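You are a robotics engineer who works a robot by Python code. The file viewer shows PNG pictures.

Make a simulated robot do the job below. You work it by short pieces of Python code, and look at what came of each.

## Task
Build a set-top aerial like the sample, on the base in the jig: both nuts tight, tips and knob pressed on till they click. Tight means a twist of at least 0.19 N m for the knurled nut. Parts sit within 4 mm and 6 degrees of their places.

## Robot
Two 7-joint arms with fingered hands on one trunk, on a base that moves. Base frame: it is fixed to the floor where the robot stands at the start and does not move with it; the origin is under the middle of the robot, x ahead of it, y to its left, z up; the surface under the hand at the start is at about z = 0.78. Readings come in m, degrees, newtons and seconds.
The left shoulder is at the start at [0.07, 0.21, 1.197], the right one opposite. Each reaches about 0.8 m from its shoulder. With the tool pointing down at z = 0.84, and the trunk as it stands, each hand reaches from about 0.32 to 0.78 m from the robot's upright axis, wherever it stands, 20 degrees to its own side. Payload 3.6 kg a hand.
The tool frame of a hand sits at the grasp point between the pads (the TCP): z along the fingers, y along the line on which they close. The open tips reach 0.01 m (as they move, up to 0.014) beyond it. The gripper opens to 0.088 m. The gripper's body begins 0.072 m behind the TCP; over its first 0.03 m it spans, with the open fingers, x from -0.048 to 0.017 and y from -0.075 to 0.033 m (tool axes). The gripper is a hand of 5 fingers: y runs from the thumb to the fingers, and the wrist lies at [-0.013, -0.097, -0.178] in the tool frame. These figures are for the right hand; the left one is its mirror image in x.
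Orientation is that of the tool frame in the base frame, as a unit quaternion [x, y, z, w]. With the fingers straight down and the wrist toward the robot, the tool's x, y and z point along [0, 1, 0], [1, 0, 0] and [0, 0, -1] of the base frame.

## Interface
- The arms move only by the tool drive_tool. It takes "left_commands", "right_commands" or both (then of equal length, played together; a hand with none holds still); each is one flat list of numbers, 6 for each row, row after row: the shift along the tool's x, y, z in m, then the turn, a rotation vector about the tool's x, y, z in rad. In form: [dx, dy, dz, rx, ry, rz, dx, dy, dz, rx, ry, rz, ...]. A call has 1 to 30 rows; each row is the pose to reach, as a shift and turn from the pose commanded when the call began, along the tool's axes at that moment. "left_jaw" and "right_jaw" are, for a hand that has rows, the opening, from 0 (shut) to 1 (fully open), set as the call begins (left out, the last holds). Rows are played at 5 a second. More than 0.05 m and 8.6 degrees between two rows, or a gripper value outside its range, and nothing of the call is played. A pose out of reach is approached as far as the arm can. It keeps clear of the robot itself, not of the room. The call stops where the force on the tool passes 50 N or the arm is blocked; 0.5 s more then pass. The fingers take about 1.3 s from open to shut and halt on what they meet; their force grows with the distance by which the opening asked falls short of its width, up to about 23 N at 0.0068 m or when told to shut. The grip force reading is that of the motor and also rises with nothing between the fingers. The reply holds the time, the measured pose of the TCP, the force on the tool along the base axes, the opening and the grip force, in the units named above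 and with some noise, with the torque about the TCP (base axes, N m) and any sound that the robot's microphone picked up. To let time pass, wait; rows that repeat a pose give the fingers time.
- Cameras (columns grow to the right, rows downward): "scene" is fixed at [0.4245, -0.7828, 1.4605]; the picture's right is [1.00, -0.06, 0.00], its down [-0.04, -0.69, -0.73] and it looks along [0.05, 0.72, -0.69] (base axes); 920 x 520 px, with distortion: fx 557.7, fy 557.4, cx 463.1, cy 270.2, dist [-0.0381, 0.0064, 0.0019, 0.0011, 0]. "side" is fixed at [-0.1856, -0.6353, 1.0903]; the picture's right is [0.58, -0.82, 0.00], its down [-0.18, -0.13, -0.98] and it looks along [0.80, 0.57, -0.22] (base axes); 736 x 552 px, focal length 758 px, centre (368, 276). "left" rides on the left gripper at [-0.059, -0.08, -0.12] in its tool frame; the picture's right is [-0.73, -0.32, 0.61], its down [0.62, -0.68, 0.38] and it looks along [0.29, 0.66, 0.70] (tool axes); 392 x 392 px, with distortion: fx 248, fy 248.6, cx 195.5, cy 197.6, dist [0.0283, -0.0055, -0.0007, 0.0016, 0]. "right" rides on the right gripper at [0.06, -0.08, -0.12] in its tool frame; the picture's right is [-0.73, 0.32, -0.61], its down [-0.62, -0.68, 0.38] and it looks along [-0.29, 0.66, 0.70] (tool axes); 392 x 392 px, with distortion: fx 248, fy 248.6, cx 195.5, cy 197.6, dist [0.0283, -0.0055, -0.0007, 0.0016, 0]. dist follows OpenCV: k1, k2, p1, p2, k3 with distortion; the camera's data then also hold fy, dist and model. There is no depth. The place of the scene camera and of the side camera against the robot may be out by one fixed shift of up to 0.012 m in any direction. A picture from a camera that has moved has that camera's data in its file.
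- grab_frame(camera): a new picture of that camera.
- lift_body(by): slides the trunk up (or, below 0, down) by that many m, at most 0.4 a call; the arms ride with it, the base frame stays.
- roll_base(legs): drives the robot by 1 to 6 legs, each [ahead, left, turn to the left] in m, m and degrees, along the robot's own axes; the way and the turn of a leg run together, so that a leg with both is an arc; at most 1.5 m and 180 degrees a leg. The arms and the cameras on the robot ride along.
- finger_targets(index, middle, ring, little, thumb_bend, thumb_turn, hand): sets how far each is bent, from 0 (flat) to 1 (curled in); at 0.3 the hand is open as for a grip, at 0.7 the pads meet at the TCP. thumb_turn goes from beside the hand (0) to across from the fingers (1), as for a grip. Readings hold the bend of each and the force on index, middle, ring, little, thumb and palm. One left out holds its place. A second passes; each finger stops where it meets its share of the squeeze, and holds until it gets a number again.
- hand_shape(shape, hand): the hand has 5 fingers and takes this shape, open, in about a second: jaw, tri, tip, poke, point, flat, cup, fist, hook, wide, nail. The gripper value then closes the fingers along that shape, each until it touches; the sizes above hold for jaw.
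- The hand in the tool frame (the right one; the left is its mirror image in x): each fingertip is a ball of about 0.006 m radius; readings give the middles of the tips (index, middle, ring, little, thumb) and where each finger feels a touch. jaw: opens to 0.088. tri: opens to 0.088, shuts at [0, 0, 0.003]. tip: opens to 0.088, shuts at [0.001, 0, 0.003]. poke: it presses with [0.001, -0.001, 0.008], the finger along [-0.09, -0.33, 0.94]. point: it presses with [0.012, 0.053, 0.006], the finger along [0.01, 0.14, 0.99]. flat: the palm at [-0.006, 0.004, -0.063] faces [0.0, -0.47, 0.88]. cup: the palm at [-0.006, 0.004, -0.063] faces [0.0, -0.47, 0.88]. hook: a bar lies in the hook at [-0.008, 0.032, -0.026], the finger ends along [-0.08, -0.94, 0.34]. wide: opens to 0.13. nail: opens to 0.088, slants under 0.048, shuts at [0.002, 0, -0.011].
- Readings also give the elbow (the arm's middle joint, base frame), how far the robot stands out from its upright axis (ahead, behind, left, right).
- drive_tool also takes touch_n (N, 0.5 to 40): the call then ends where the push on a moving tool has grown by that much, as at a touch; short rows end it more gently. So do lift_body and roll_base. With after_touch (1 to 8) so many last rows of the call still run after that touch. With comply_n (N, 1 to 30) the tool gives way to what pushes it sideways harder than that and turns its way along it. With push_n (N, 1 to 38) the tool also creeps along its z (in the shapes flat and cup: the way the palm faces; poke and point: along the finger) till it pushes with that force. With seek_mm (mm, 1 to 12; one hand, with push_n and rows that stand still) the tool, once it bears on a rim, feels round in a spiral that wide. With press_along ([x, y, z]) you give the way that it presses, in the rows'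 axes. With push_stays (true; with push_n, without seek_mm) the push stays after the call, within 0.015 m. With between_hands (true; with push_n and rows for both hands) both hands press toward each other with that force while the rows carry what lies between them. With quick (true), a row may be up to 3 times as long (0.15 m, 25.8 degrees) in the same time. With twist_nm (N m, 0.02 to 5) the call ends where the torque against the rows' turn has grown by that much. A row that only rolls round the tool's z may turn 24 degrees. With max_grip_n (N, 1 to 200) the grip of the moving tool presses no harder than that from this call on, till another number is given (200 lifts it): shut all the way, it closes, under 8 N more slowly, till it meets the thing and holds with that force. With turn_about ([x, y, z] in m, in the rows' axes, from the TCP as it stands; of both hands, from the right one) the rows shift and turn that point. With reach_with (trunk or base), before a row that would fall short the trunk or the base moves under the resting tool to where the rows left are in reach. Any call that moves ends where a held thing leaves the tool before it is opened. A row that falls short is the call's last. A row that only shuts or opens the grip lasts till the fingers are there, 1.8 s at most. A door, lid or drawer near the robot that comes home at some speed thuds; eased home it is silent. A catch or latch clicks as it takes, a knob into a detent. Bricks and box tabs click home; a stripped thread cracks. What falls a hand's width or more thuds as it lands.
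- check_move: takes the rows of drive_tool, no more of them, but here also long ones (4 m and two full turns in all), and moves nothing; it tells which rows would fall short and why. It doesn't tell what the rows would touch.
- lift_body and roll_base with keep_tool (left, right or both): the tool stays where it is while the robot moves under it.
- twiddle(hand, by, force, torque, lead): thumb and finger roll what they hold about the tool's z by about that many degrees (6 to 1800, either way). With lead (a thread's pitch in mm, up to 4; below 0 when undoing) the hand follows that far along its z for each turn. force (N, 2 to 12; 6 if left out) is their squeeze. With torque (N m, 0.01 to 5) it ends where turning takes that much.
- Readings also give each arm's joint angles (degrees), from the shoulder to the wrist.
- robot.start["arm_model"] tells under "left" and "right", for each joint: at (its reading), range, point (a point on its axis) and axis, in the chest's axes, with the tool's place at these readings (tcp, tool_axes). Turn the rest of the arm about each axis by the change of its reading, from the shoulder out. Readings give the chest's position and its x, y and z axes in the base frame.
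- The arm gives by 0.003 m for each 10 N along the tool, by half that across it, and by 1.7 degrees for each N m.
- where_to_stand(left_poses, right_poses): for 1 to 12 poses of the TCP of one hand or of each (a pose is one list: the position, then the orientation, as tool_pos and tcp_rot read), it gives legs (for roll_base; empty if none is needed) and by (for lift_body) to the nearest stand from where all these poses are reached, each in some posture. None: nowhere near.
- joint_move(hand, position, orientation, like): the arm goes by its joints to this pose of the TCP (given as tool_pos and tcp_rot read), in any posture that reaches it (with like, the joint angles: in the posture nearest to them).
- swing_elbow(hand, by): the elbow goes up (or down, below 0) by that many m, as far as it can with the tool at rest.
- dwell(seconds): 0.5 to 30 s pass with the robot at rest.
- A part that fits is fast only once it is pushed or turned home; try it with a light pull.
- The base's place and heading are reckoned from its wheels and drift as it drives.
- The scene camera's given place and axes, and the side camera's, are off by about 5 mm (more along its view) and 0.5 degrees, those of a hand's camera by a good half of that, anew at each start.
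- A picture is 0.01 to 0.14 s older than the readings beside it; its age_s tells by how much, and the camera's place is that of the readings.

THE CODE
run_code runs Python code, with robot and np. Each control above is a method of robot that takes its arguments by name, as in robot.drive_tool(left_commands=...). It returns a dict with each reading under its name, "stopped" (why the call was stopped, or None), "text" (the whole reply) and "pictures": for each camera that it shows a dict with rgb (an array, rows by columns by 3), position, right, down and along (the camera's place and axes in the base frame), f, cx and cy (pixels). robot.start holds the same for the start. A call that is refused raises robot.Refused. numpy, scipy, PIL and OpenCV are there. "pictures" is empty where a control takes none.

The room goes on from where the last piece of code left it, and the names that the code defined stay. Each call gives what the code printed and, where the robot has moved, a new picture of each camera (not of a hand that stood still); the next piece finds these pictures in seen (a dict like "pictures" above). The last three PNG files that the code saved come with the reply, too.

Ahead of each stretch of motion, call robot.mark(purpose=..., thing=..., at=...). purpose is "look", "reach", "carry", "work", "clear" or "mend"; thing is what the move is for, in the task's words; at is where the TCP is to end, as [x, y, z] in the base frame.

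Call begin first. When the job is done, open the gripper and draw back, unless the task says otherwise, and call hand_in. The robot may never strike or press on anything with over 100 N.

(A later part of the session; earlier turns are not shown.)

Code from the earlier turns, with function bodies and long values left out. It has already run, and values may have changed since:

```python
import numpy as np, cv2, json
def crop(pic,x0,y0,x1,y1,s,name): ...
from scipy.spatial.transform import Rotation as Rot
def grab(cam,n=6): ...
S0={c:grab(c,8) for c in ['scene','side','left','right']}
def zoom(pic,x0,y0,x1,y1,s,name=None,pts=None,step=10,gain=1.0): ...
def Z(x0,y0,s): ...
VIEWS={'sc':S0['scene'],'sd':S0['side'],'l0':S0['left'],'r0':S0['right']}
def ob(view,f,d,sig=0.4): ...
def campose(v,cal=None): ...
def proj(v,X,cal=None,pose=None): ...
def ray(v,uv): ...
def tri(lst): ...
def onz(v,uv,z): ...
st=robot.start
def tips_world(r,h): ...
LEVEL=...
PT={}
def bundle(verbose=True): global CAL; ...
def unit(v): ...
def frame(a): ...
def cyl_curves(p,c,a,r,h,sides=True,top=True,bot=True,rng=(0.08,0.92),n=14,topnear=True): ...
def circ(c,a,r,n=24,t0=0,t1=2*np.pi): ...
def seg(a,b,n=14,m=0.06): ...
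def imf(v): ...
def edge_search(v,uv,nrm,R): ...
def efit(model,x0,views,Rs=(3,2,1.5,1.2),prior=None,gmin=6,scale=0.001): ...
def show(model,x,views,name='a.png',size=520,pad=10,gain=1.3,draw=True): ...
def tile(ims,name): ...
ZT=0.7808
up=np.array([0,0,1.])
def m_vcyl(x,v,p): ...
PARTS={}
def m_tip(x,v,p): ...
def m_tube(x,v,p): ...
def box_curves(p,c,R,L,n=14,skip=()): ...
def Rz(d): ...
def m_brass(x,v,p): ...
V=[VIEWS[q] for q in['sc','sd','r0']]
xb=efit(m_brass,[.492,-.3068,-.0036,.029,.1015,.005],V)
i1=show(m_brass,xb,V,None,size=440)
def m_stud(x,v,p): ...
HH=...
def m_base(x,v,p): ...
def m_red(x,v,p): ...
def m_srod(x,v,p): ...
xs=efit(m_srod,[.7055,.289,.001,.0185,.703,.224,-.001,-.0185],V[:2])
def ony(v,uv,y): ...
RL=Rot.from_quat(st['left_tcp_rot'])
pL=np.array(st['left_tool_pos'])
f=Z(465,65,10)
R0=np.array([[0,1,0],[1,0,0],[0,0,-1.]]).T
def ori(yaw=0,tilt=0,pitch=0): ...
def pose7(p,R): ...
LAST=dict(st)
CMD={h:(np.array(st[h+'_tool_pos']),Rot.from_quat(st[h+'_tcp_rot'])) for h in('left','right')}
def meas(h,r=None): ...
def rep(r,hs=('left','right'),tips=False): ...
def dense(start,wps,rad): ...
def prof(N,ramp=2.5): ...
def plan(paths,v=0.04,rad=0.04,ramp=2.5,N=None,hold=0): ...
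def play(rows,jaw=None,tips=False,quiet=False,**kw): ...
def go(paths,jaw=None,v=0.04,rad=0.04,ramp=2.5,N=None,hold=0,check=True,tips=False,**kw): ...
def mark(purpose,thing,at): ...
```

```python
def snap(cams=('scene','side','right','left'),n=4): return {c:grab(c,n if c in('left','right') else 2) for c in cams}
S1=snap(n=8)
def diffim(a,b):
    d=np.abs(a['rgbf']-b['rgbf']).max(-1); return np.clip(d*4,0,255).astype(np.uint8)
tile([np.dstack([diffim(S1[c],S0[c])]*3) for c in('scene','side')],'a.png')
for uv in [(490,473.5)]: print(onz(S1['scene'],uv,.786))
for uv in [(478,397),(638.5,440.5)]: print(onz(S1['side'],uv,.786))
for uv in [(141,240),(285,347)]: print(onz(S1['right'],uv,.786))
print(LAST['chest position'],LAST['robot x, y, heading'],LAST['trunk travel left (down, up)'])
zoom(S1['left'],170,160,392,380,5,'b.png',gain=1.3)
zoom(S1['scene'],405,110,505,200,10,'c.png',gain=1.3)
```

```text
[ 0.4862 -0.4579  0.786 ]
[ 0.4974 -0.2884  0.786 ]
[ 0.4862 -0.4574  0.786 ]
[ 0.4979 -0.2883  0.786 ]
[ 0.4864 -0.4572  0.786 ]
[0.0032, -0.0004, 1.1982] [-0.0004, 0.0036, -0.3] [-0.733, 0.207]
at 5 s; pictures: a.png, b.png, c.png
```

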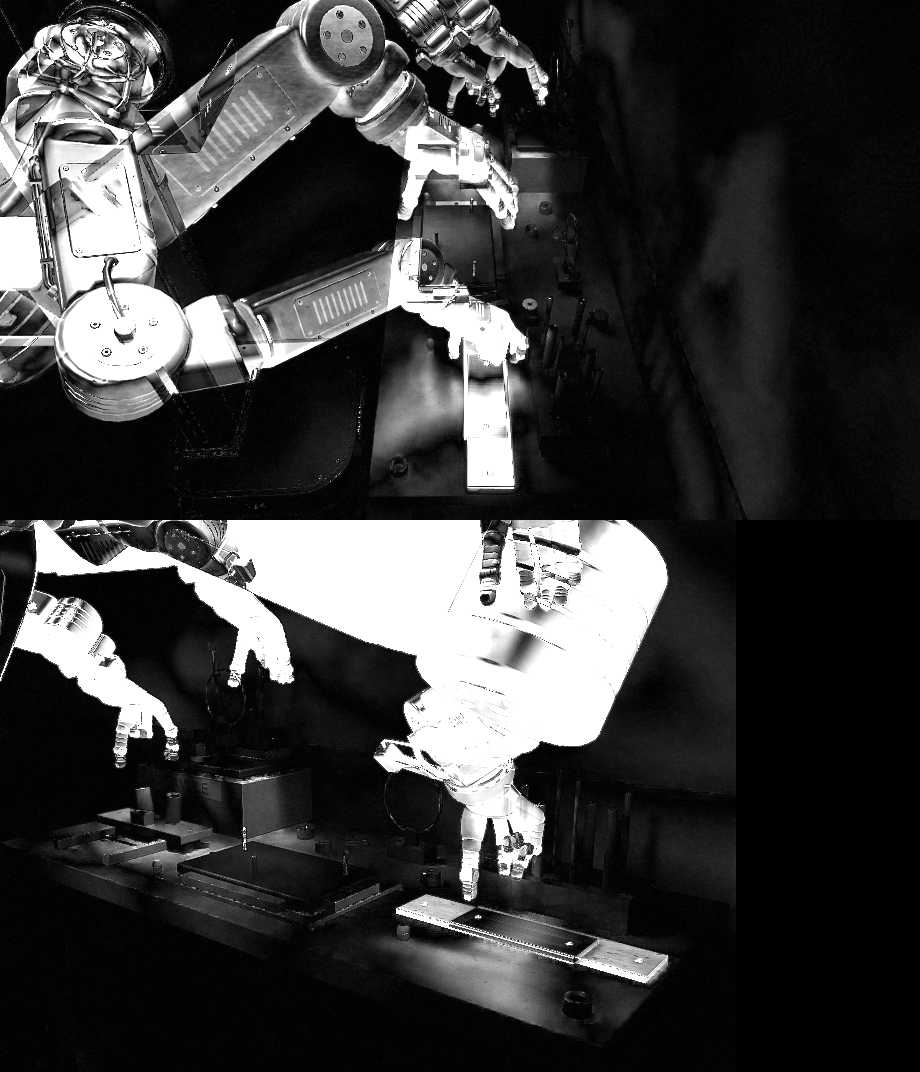

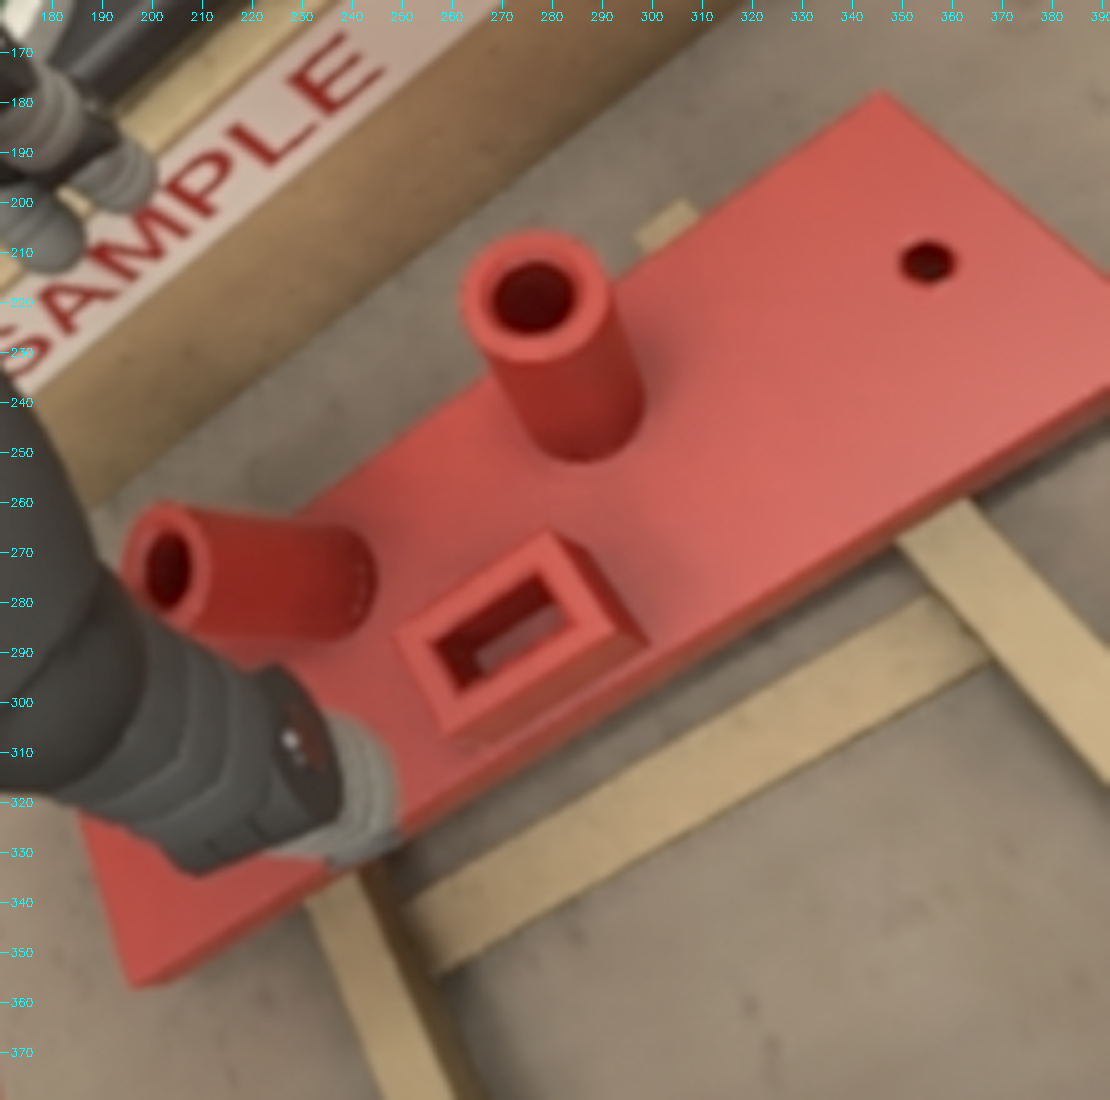

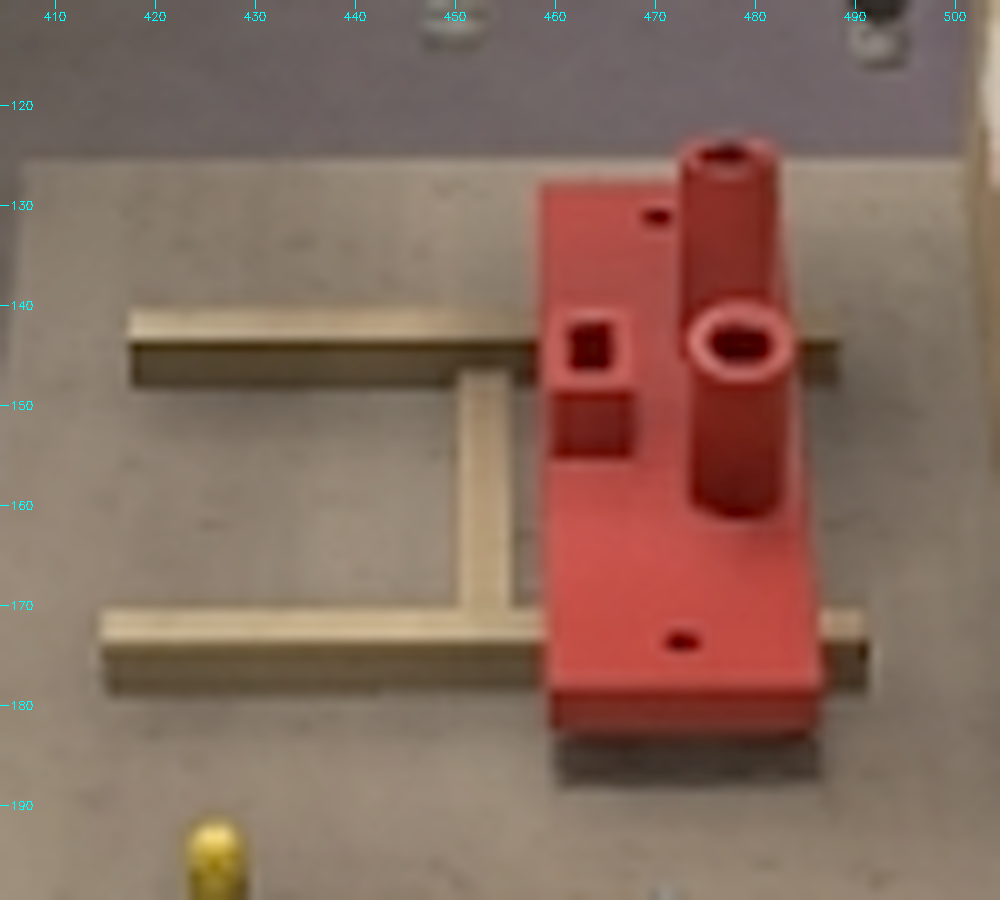

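```python
VIEWS['r1']=S1['right']; VIEWS['l1']=S1['left']
names=[k for k in PT if not k.startswith('b_') and not k.startswith('bhole')]
zoom(S1['right'],0,0,392,392,3,'a.png',pts=proj(S1['right'],np.array([PT[k] for k in names])),step=20)
zoom(S1['left'],0,0,392,392,3,'b.png',pts=proj(S1['left'],np.array([PT[k] for k in names])),step=20)
V=[S1['scene'],S1['side'],S1['right']]
def m_brass2(x,v,p):
    return m_brass([x[0],x[1],x[2],.029,.1019,.005],v,p)
xb=efit(m_brass2,[.492,-.373,-.0037],V); print(xb); print(efit(m_brass2,xb,V[:2]),efit(m_brass2,xb,V[2:]))
show(m_brass2,xb,V,'c.png',size=440)
```

```text
[ 0.4916 -0.3723 -0.004 ]
[ 0.492  -0.3724 -0.0041] [ 0.4916 -0.3722 -0.004 ]
at 5 s; pictures: a.png, b.png, c.png
```

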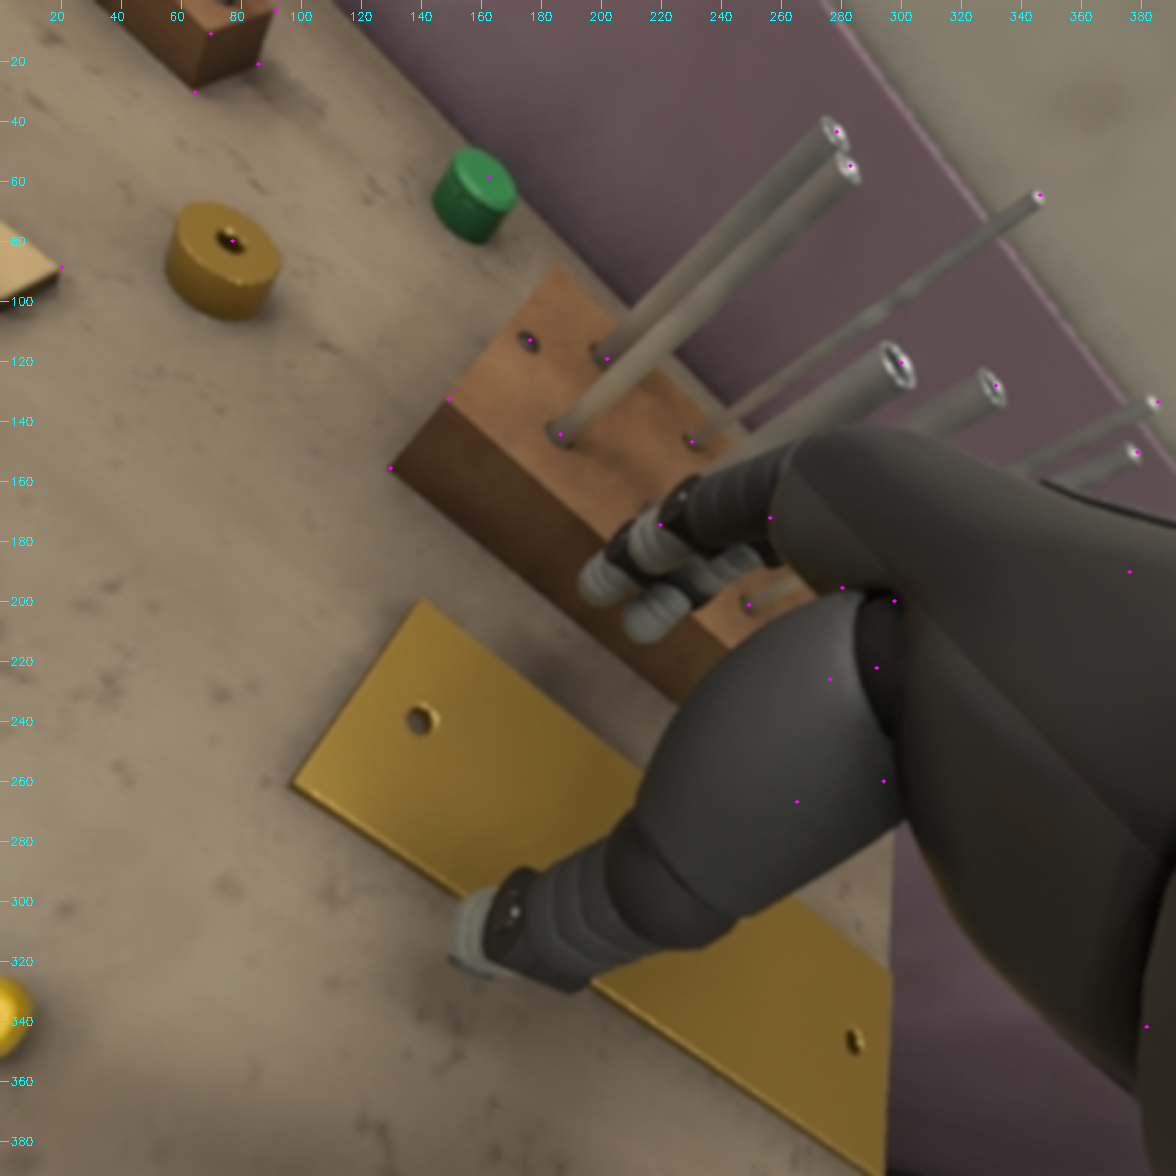

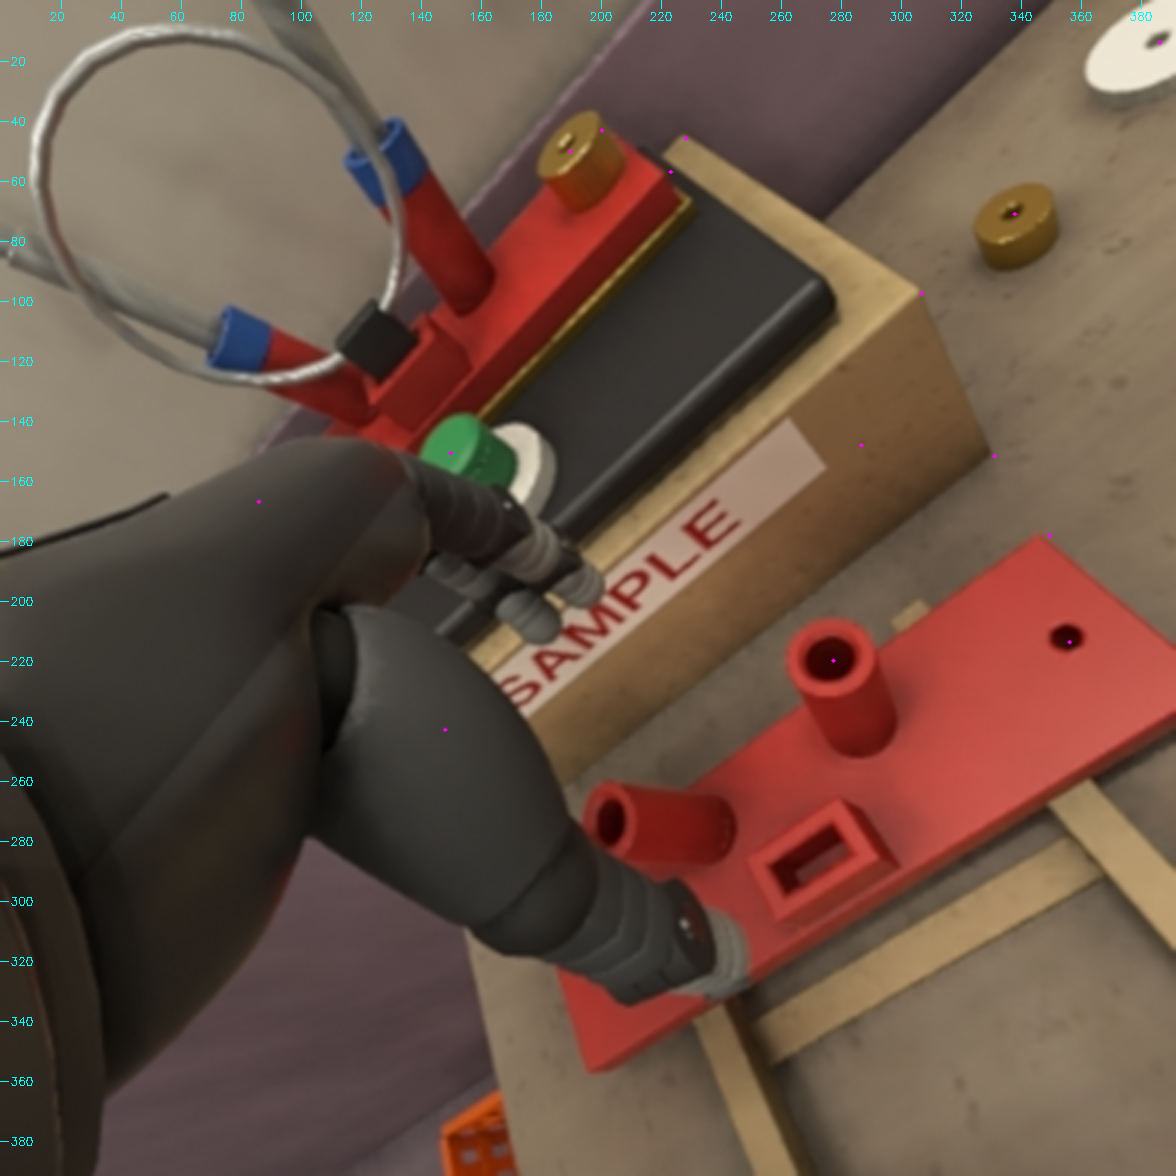

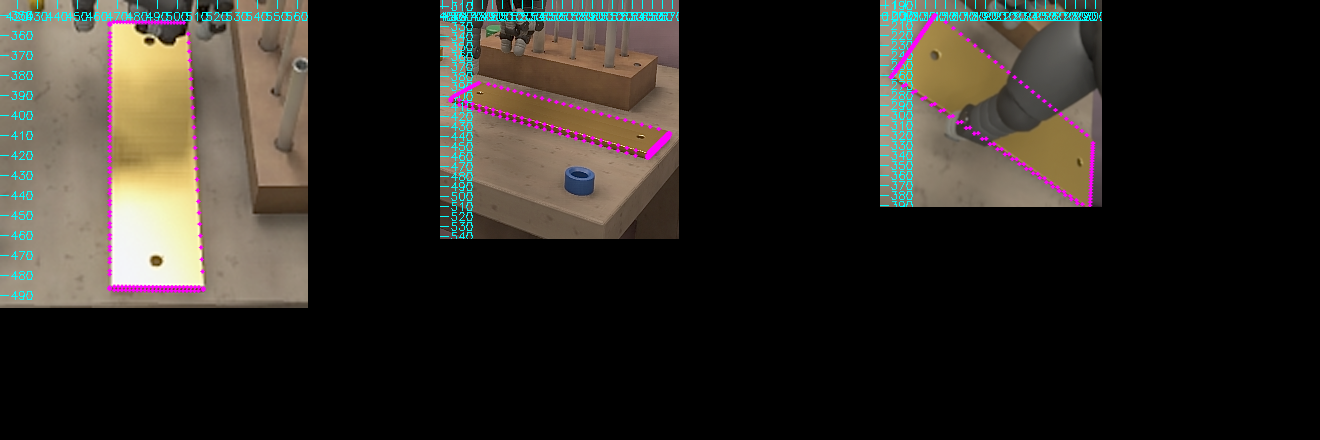

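```python
ob('r1',Z(0,0,3),dict(nutR=(231,240),t2a=(835,133),t3a=(849,168),t4a=(1039,196),t1a=(897,365),t1b=(991,387),t4b=(1153,402),t3b=(1134,452),rscrL=(528,341),rack_ff=(448,398),rack_ff0=(390,467),jig_nb=(61,268),lh_nf0=(194,89),lh_nf=(210,32)),0.5)
ob('l1',Z(0,0,3),dict(dial=(1158,40),nutL=(1013,212),box_nb=(683,135),box_nf=(920,291),box_nf0=(992,455)),0.5)
ob('l1',Z(170,160,5),dict(red_nb=(883,90),redholeR=(928,262),sockR=(535,296),sockL=(167,570),red_ff=(131,987),slot_nb=(551,531),slot_nf=(609,621),slot_ff=(446,737),slot_fb=(393,631)),0.5)
ob('sc',Z(405,110,10),dict(red_nb=(822,686),red_nf=(548,688),redholeR=(682,641),redholeL=(656,216),red_ff=(540,184),sockR=(741,342),sockL=(727,155),slot_nb=(635,390),slot_nf=(554,390),slot_ff=(552,311),slot_fb=(630,311)))
ob('sd',Z(45,255,6),dict(redholeL=(440,225),red_ff=(313,236),slot_nf=(596,234),slot_nb=(651,220),slot_ff=(512,219)))
LEVEL+= [['redholeR','redholeL','red_nb','red_nf','red_ff'],['slot_nb','slot_nf','slot_ff','slot_fb'],['sockL','sockR']]
bundle()
for k in ['studR_top','studL_top','studR_bot','studL_bot','spin_top','rack_ff0','redholeR','redholeL','red_nb','red_nf','red_ff','sockR','sockL','slot_nb','slot_nf','slot_ff','slot_fb']: print(k,PT[k])
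def tool_from_cam(v):
    # tool pose implied by a hand camera's given place
    h=v['cam']; A=np.array([v['right'],v['down'],v['along']]); R=Rot.from_matrix(A.T@CAMT[h][1]); return v['position']-R.apply(CAMT[h][0]),R
CAMT={}
for h in('left','right'):
    v=st['pictures'][h]; p,R=meas(h,st); A=np.array([v['right'],v['down'],v['along']])
    CAMT[h]=(R.inv().apply(v['position']-p),A@R.as_matrix()); print(h,CAMT[h][0],tool_from_cam(S1[h])[0],meas(h)[0])
xb=efit(m_brass2,xb,V); print(xb)
```

```text
cost 42.89032426599843 570
scene [2.7 1.9 7.1] [ 0.57 -0.3   0.16]
side [-4.5  4.5  8.3] [ 0.04 -0.08 -0.09]
left [-1.5 -1.6  0.5] [-0.11 -0.11 -0.11]
right [-2.4 -0.1 -0.4] [ 0.16 -0.11  0.11]
  fix sd [-0.1  0.1];  fix sd [ 0.5 -0.6];  fix sd [-0.2  0.2];  fix sd [0.2 0.5];  fix sd [-0.   0.3];  fix sd [ 0.3 -0.1];  fix sd [-0.2 -0.5];  fix sd [-0.4  0. ];  fix sd [-0.2  1.1];  fix sd [ 0.1 -0.4];  fix sc [-0.1 -0.3];  fix sc [-0.   0.3];  fix sc [-0.3 -0.1];  fix r0 [0.2 0.1];  fix r0 [-0.5 -0.4];  fix l0 [-1.1  0.1];  fix l0 [ 0.4 -1. ];
studR_top [ 0.4918 -0.1177  0.8315]
studL_top [0.4999 0.0517 0.8314]
studR_bot [ 0.4917 -0.1177  0.8017]
studL_bot [0.4997 0.0518 0.8016]
spin_top [ 0.4322 -0.0302  0.8236]
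rack_ff0 [ 0.5614 -0.2471  0.7807]
redholeR [0.5125 0.1709 0.8061]
redholeL [0.5202 0.3402 0.8062]
red_nb [0.5396 0.1544 0.8059]
red_nf [0.4844 0.1564 0.806 ]
red_ff [0.494  0.3565 0.8061]
sockR [0.5276 0.2168 0.8478]
sockL [0.531  0.293  0.8478]
slot_nb [0.5074 0.2403 0.8236]
slot_nf [0.4916 0.2411 0.8235]
slot_ff [0.4919 0.2729 0.8233]
slot_fb [0.5096 0.2717 0.8235]
left [-0.0597 -0.0812 -0.1205] [0.5156 0.2573 0.9016] [0.5145 0.2563 0.9023]
right [ 0.0585 -0.0793 -0.1208] [ 0.4907 -0.3042  0.8311] [ 0.4915 -0.3049  0.8334]
[ 0.4913 -0.3726 -0.004 ]
at 5 s; pictures: none, as the robot has not moved
```

```python
def now(h):
    v=robot.grab_frame(camera=h)['pictures'][h]; v['cam']=h; return tool_from_cam(v)
def sync(h): CMD[h]=now(h)
ZT=0.7806
sync('right')
mark('reach','brass plate',[.4914,-.3722,.790])
Rg=ori(-4.0,0,-0.7)
r=go({'right':[([.4914,-.3722,.818],Rg),([.4914,-.3722,.797],Rg)]},v=0.025,tips=True)
print(now('right')[0])
```

```text
t 7.0 stopped: None
   right joints allow a turn about the tool's z of [50.0, -20.0]
  right [ 0.4915 -0.3724  0.7964] err mm [ 0.1 -0.2 -0.6] deg [-0.21  0.14 -0.3 ] F [0.6, -1.3, -0.8] T [-0.02, -0.03, 0.0] open 0.0683 grip 0.0 [0.0, 0.0, 0.0, 0.0, 0.0, 0.1]
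    tips [[0.0071, 0.0409, 0.0043], [-0.0069, 0.0405, 0.0035], [-0.0207, -0.0057, -0.0454], [-0.0308, -0.0069, -0.0517], [-0.0003, -0.0409, 0.0021]] joints [30.3, 69.7, -59.2, 101.1, -146.7, 40.7, -125.3]
[ 0.4918 -0.3719  0.7943]
at 7 s; pictures: scene, right, side
```

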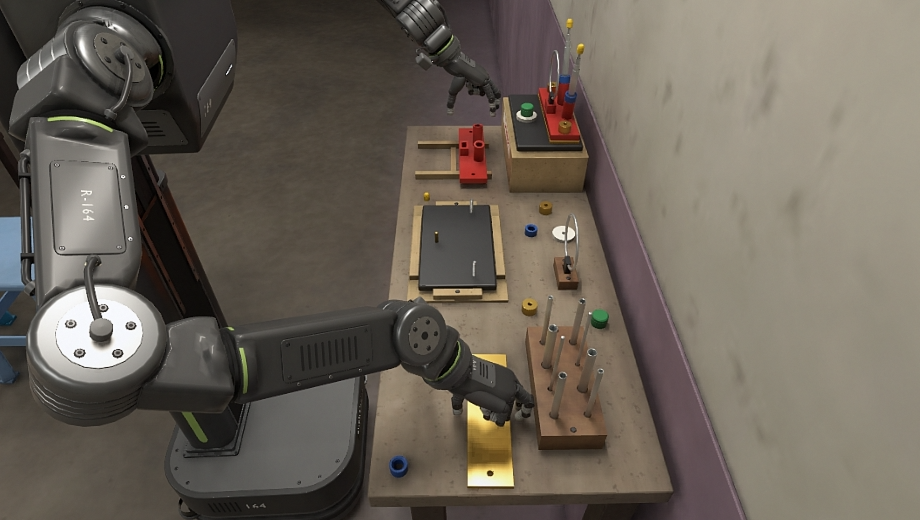

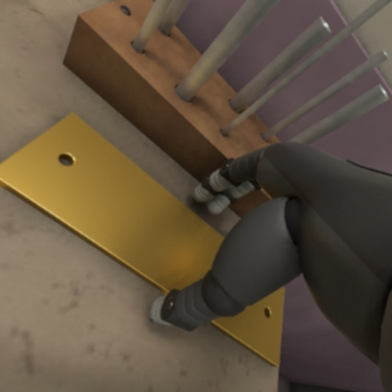

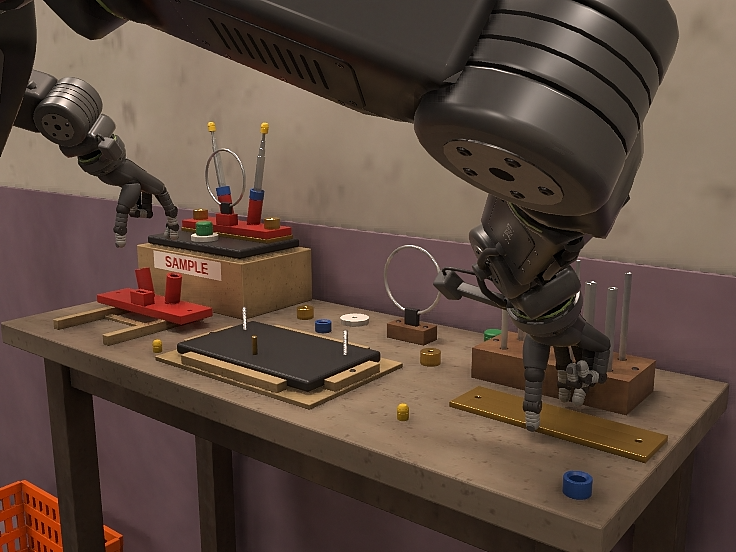

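```python
print(r['pictures'].keys())
for src in (r['pictures'],seen):
    if 'right' in src:
        v=dict(src['right']); v['cam']='right'; p,R=tool_from_cam(v); print(p,np.degrees((R*meas('right')[1].inv()).as_rotvec()),meas('right')[0])
print(now('right')[0],now('left')[0])
c=robot.check_move(right_commands=[0,0,0,0,0,0]); print(c)
print(tips_world(LAST,'right'))
S=snap(('scene','side','right'))
x=efit(m_brass2,xb,[S['right']]); print(x)
TW=tips_world(LAST,'right')
tile([zoom(S['side'],510,370,610,440,10,pts=proj(S['side'],TW),gain=1.5),zoom(S['scene'],440,380,545,435,10,pts=proj(S['scene'],TW),gain=1.5)],'a.png')
```

```text
dict_keys([])
[ 0.4918 -0.3719  0.7943] [-0.0662  0.061  -0.0071] [ 0.4915 -0.3724  0.7964]
[ 0.4918 -0.3719  0.7943] [0.5155 0.2571 0.9017]
{'stopped': None, 'text': 'every row is in reach\nright fingertips at the last pose, as now bent (base frame): [[0.533, -0.369, 0.794], [0.532, -0.383, 0.795], [0.484, -0.393, 0.843], [0.482, -0.403, 0.849], [0.451, -0.369, 0.795]]', 'every row is in reach': '', 'right fingertips at the last pose, as now bent (base frame)': [[0.533, -0.369, 0.794], [0.532, -0.383, 0.795], [0.484, -0.393, 0.843], [0.482, -0.403, 0.849], [0.451, -0.369, 0.795]], 'pictures': {}}
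[[ 0.5329 -0.3684  0.7925]
 [ 0.5314 -0.3823  0.7933]
 [ 0.4838 -0.3924  0.8418]
 [ 0.4818 -0.4024  0.8481]
 [ 0.4507 -0.3696  0.7939]]
[ 0.4915 -0.3724 -0.0039]
at 7 s; pictures: scene, side, a.png
```

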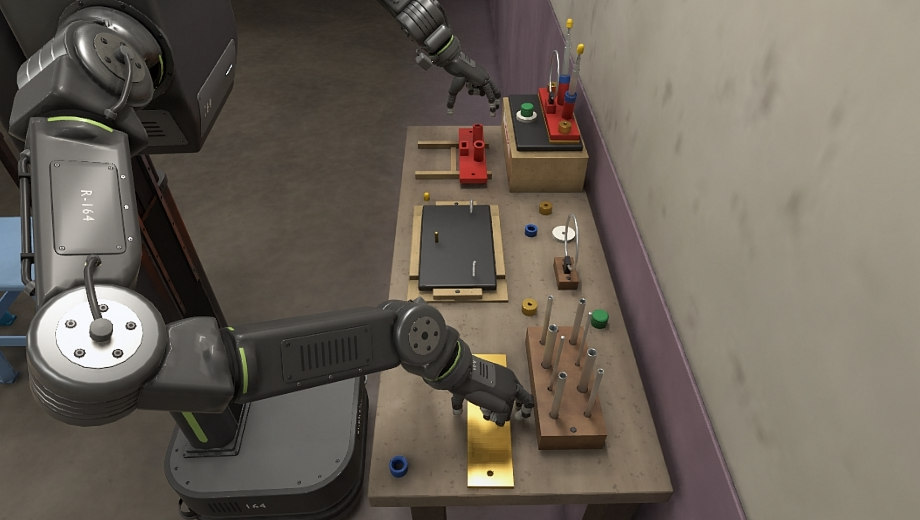

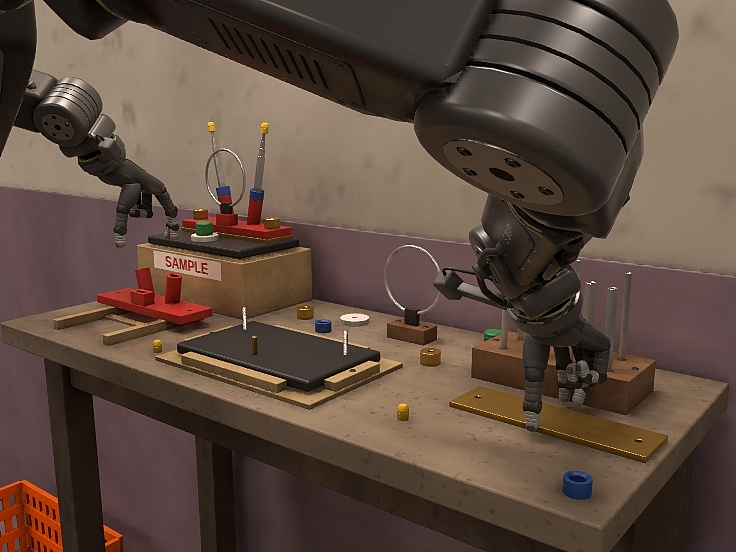

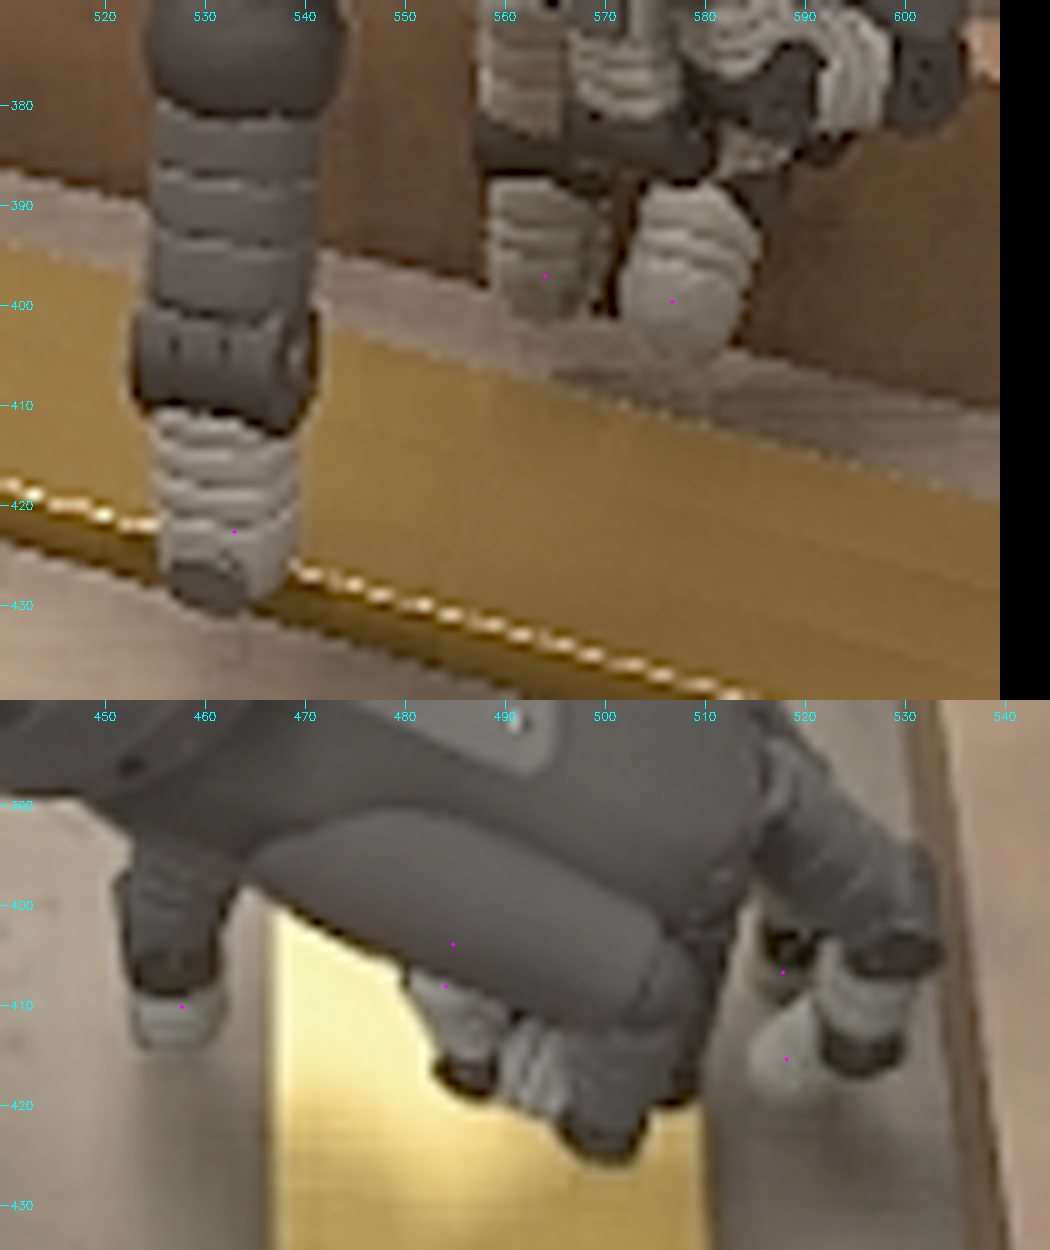

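```python
p=CMD['right'][0]
r=go({'right':[([p[0],p[1],.785],Rg)]},N=6,ramp=.5,touch_n=2.5,tips=True)
print(now('right')[0])
```

```text
t 8.8 stopped: stopped in row 6 (right hand): the force on the tool changed by as much as was asked; the commanded pose now lies on the row's line, as far along as the tool got
   right joints allow a turn about the tool's z of [50.0, -20.0]
   stopped in row 6 (right hand) the force on the tool changed by as much as was asked; the commanded pose now lies on the row's line, as far along as the tool got
  right [ 0.4933 -0.3729  0.7893] err mm [ 1.9 -0.7  4.3] deg [-0.22 -0.02 -0.3 ] F [-0.4, 0.1, -0.3] T [-0.02, -0.01, -0.02] open 0.0684 grip 0.0 [0.0, 0.0, 0.0, 0.0, 0.0, 0.0]
    tips [[0.0071, 0.0409, 0.0043], [-0.0069, 0.0405, 0.0035], [-0.0207, -0.0057, -0.0454], [-0.0308, -0.0069, -0.0517], [-0.0001, -0.0426, 0.002]] joints [29.8, 69.0, -59.3, 100.1, -147.6, 40.0, -125.0]
[ 0.4921 -0.3714  0.787 ]
at 9 s; pictures: scene, right, side
```

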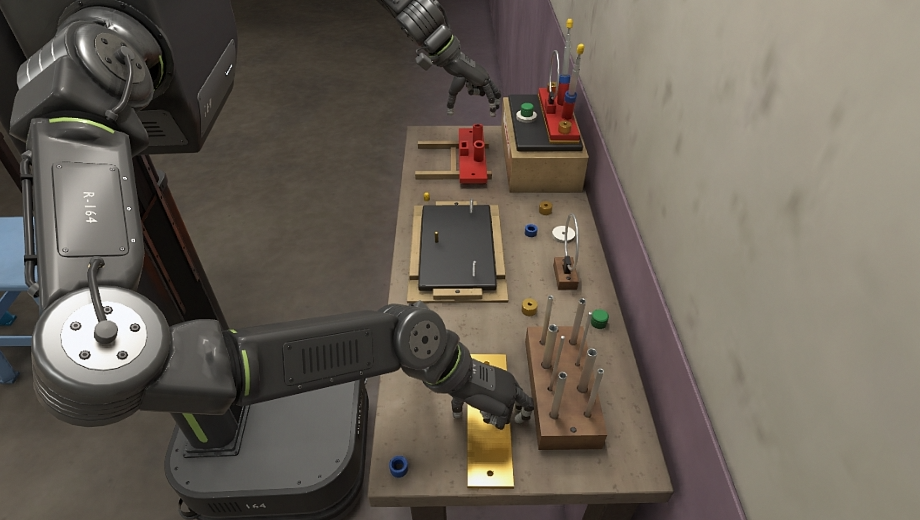

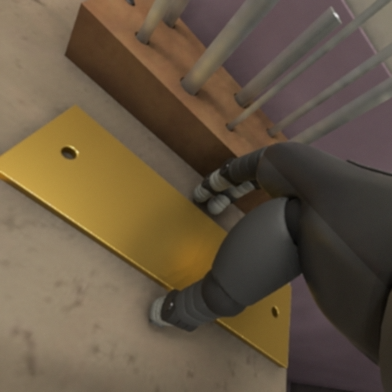

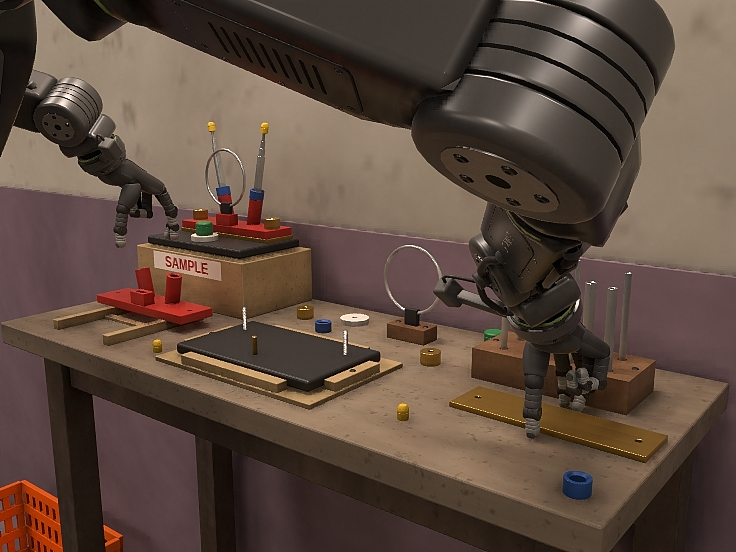

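```python
PAIRS={'left':[],'right':[]}
def rawcam(h):
    v=robot.grab_frame(camera=h)['pictures'][h]; return np.array(v['position']),np.array([v['right'],v['down'],v['along']])
def logpair(h):
    c,A=rawcam(h); p,R=meas(h); PAIRS[h].append((R.inv().apply(c-p),A@R.as_matrix()))
def still(h,n=1): return {h:np.zeros((n,6))}
logpair('right')
mark('reach','brass plate',meas('right')[0])
r=play(still('right',2),jaw={'right':0.0},tips=True)
logpair('right'); print(now('right')[0])
```

```text
t 10.0 stopped: None
   left_mean force [-0.09, 0.11, 0.08]
   right_mean force [-0.28, -0.04, 0.64]
   right_touch [[0.0064, 0.0289, 0.0062], [-0.0066, 0.0287, 0.0066], None, None, [-0.0001, -0.0291, 0.0049]]
   right joints allow a turn about the tool's z of [50.0, -20.0]
  right [ 0.4919 -0.3731  0.7915] err mm [-1.4 -0.2  2.2] deg [0. 0. 0.] F [-4.8, -0.3, 12.3] T [0.0, 0.17, 0.01] open 0.0501 grip 21.6 [5.4, 5.7, 0.1, 0.0, 17.1, 0.1]
    tips [[0.0078, 0.0316, 0.0033], [-0.0073, 0.032, 0.0025], [-0.0205, -0.0061, -0.0481], [-0.0302, -0.0069, -0.0524], [0.0001, -0.0314, 0.0026]] joints [29.9, 69.2, -59.3, 100.3, -147.3, 40.2, -125.1]
[ 0.4916 -0.3702  0.7911]
at 10 s; pictures: scene, right, side
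```

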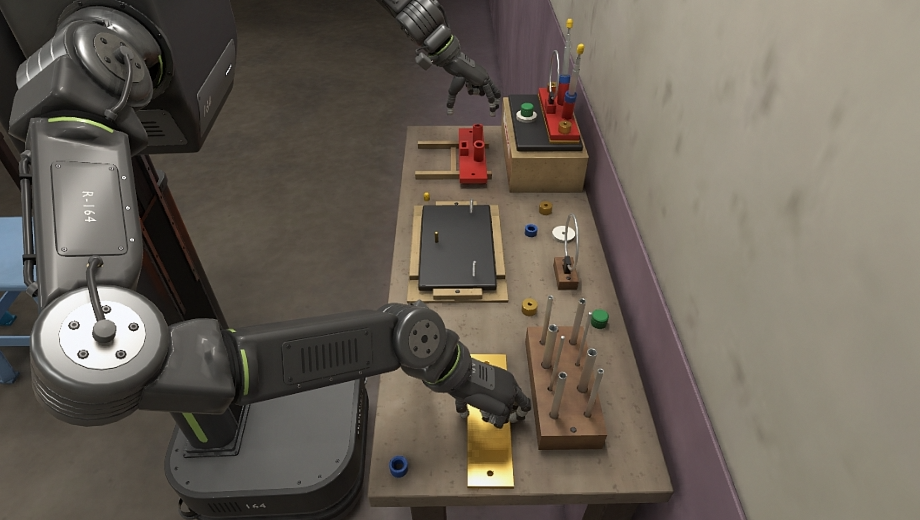

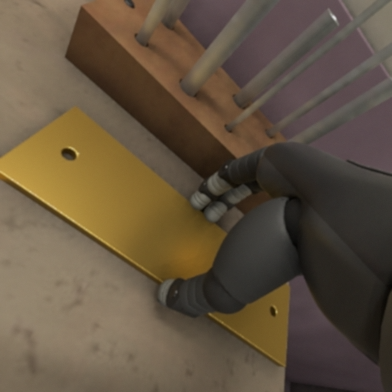

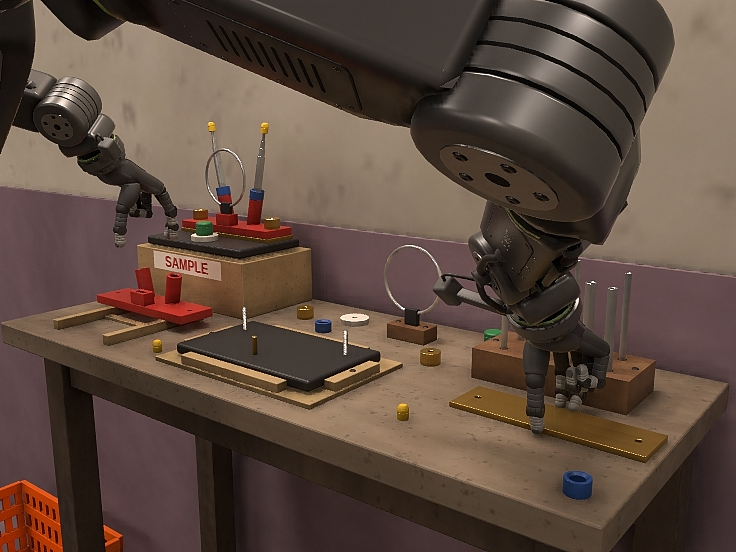

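```python
S=snap(('scene','side','right'))
TW=tips_world(LAST,'right')
tile([zoom(S['side'],510,370,610,440,10,pts=proj(S['side'],TW),gain=1.5),zoom(S['scene'],440,380,545,435,10,pts=proj(S['scene'],TW),gain=1.5)],'a.png')
zoom(S['right'],130,160,280,330,6,'b.png',pts=proj(S['right'],TW),gain=1.6)
print(efit(m_brass2,xb,[S['scene'],S['side']]), LAST['right_bend'])
print(r['text'])
```

```text
[ 0.4916 -0.3724 -0.0039] [0.46, 0.46, 0.97, 0.97, 0.48, 1.0]
time_s: 10.0
left_tool_pos: [0.5142, 0.2576, 0.9014]
left_tcp_rot: [0.726, 0.687, 0.002, 0.002]
left_wrist_force: [0.4, -0.4, 0.5]
left_mean force: [-0.09, 0.11, 0.08]
left_wrist_torque: [-0.05, 0.02, -0.01]
left_opening: 0.0726
left_finger_force: 0.1
left_shape: tri
left_bend: [0.37, 0.37, 0.95, 0.96, 0.38, 0.98]
left_finger forces: [0.1, 0.1, 0.0, 0.0, 0.0, 0.1]
left_fingertips: [[-0.0074, 0.0419, 0.0038], [0.007, 0.042, 0.0033], [0.0207, -0.0058, -0.047], [0.0304, -0.0073, -0.0523], [-0.0003, -0.042, 0.0018]]
left_joint angles: [83.1, 64.9, -104.3, 115.1, 42.6, -52.1, 66.4]
left_elbow: [0.2228, 0.4752, 1.1731]
right_tool_pos: [0.4919, -0.3731, 0.7915]
right_tcp_rot: [0.733, 0.68, 0.003, 0.006]
right_wrist_force: [-4.8, -0.3, 12.3]
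right_mean force: [-0.28, -0.04, 0.64]
right_wrist_torque: [0.0, 0.17, 0.01]
right_opening: 0.0501
right_finger_force: 21.6
right_shape: tri
right_bend: [0.46, 0.46, 0.97, 0.97, 0.48, 1.0]
right_finger forces: [5.4, 5.7, 0.1, 0.0, 17.1, 0.1]
right_fingertips: [[0.0078, 0.0316, 0.0033], [-0.0073, 0.032, 0.0025], [-0.0205, -0.0061, -0.0481], [-0.0302, -0.0069, -0.0524], [0.0001, -0.0314, 0.0026]]
right_touch: [[0.0064, 0.0289, 0.0062], [-0.0066, 0.0287, 0.0066], -, -, [-0.0001, -0.0291, 0.0049]]
right_joint angles: [29.9, 69.2, -59.3, 100.3, -147.3, 40.2, -125.1]
right_elbow: [0.1464, -0.4861, 1.0932]
right joints allow a turn about the tool's z of: [50.0, -20.0]
trunk travel left (down, up): [-0.734, 0.206]
robot x, y, heading: [-0.0004, 0.0036, -0.3]
stands out: [0.576, 0.267, 0.546, 0.558]
chest position: [0.0019, 0.0008, 1.1982]
chest axes: [[1.0, -0.0001, -0.0014], [0.0001, 1.0, -0.0001], [0.0014, 0.0001, 1.0]]
at 10 s; pictures: a.png, b.png
```

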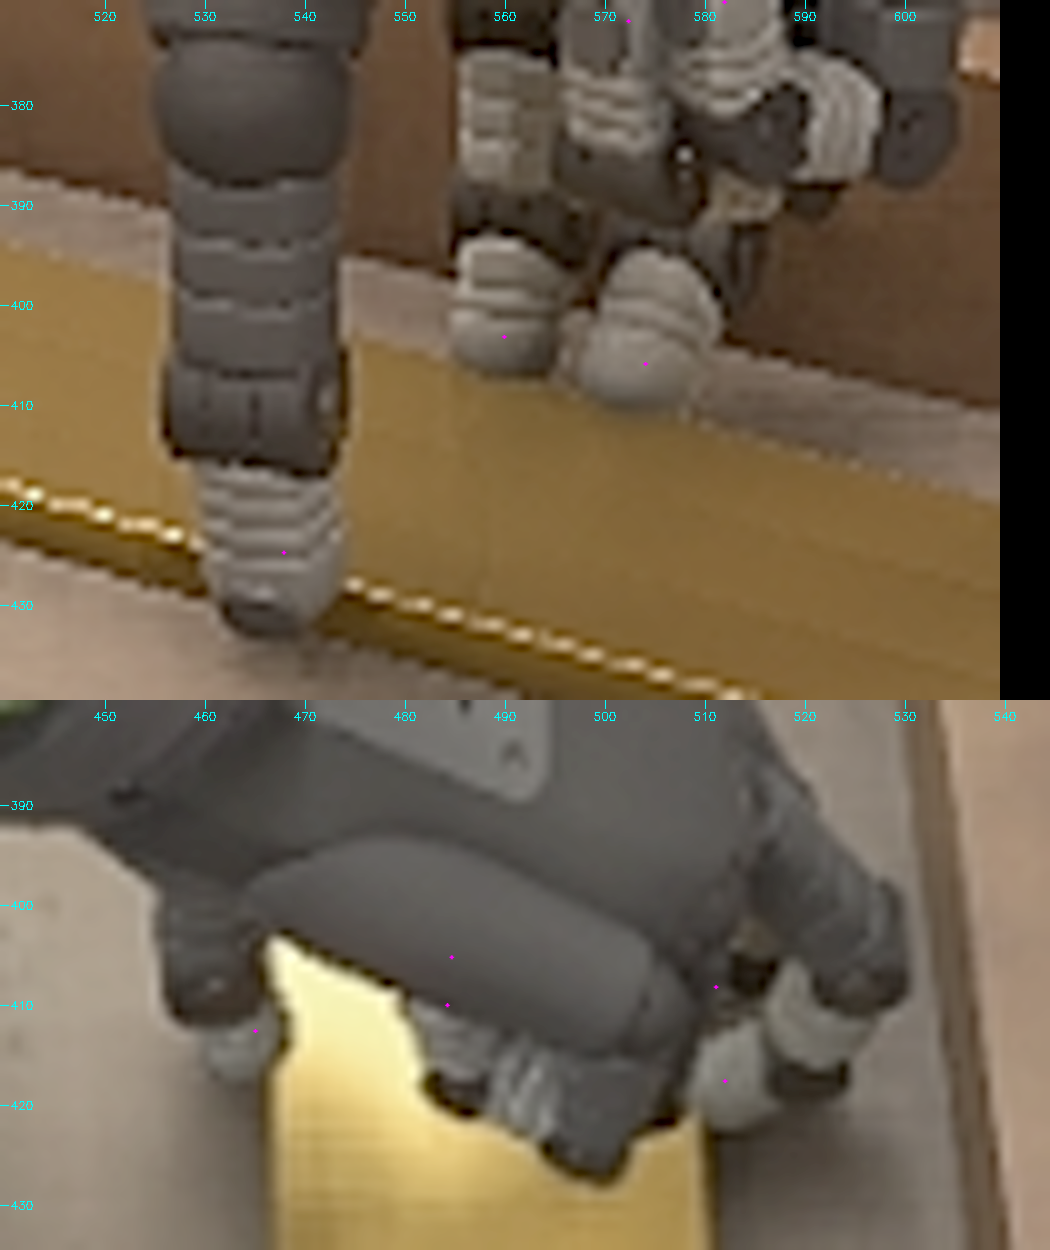

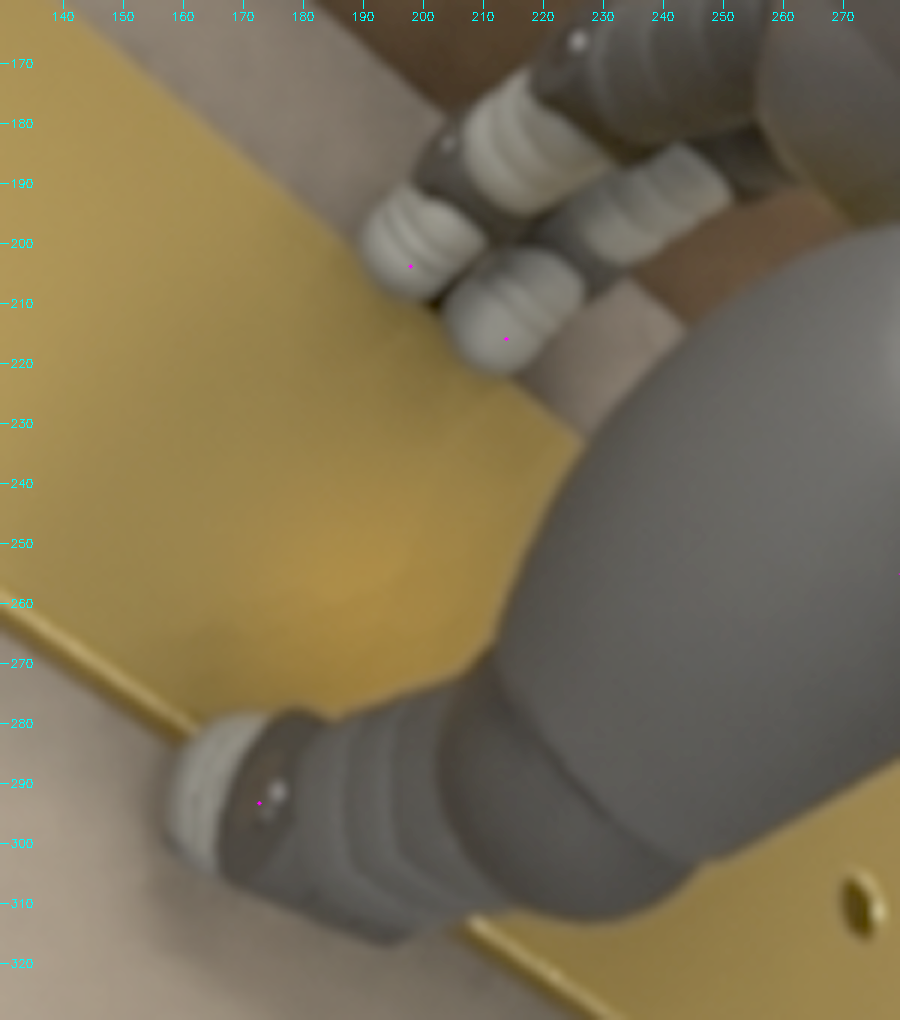

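```python
mark('mend','brass plate',[.4915,-.3725,.788])
r=play(still('right',5),jaw={'right':0.064},push_n=6,tips=True)
print(now('right')[0]); logpair('right')
```

```text
t 12.4 stopped: None
   left_mean force [-0.11, -0.09, -0.08]
   right_mean force [-0.03, -0.05, 4.38]
   right_touch [None, [-0.0077, 0.0384, 0.0101], None, None, [0.0032, -0.0444, 0.0092]]
   right joints allow a turn about the tool's z of [50.0, -20.0]
  right [ 0.4923 -0.3734  0.7892] err mm [-1.  -0.5 -0.1] deg [0. 0. 0.] F [-1.3, -0.1, 7.3] T [-0.02, -0.03, -0.04] open 0.0647 grip 0.0 [0.0, 4.1, 0.0, 0.1, 2.8, 0.0]
    tips [[0.007, 0.0387, 0.0034], [-0.0082, 0.0375, 0.0024], [-0.0213, -0.0065, -0.0471], [-0.0301, -0.0066, -0.052], [-0.0004, -0.0403, 0.0025]] joints [29.9, 68.8, -59.3, 99.7, -147.5, 40.0, -125.2]
[ 0.4922 -0.3711  0.7877]
at 12 s; pictures: scene, right, side
```

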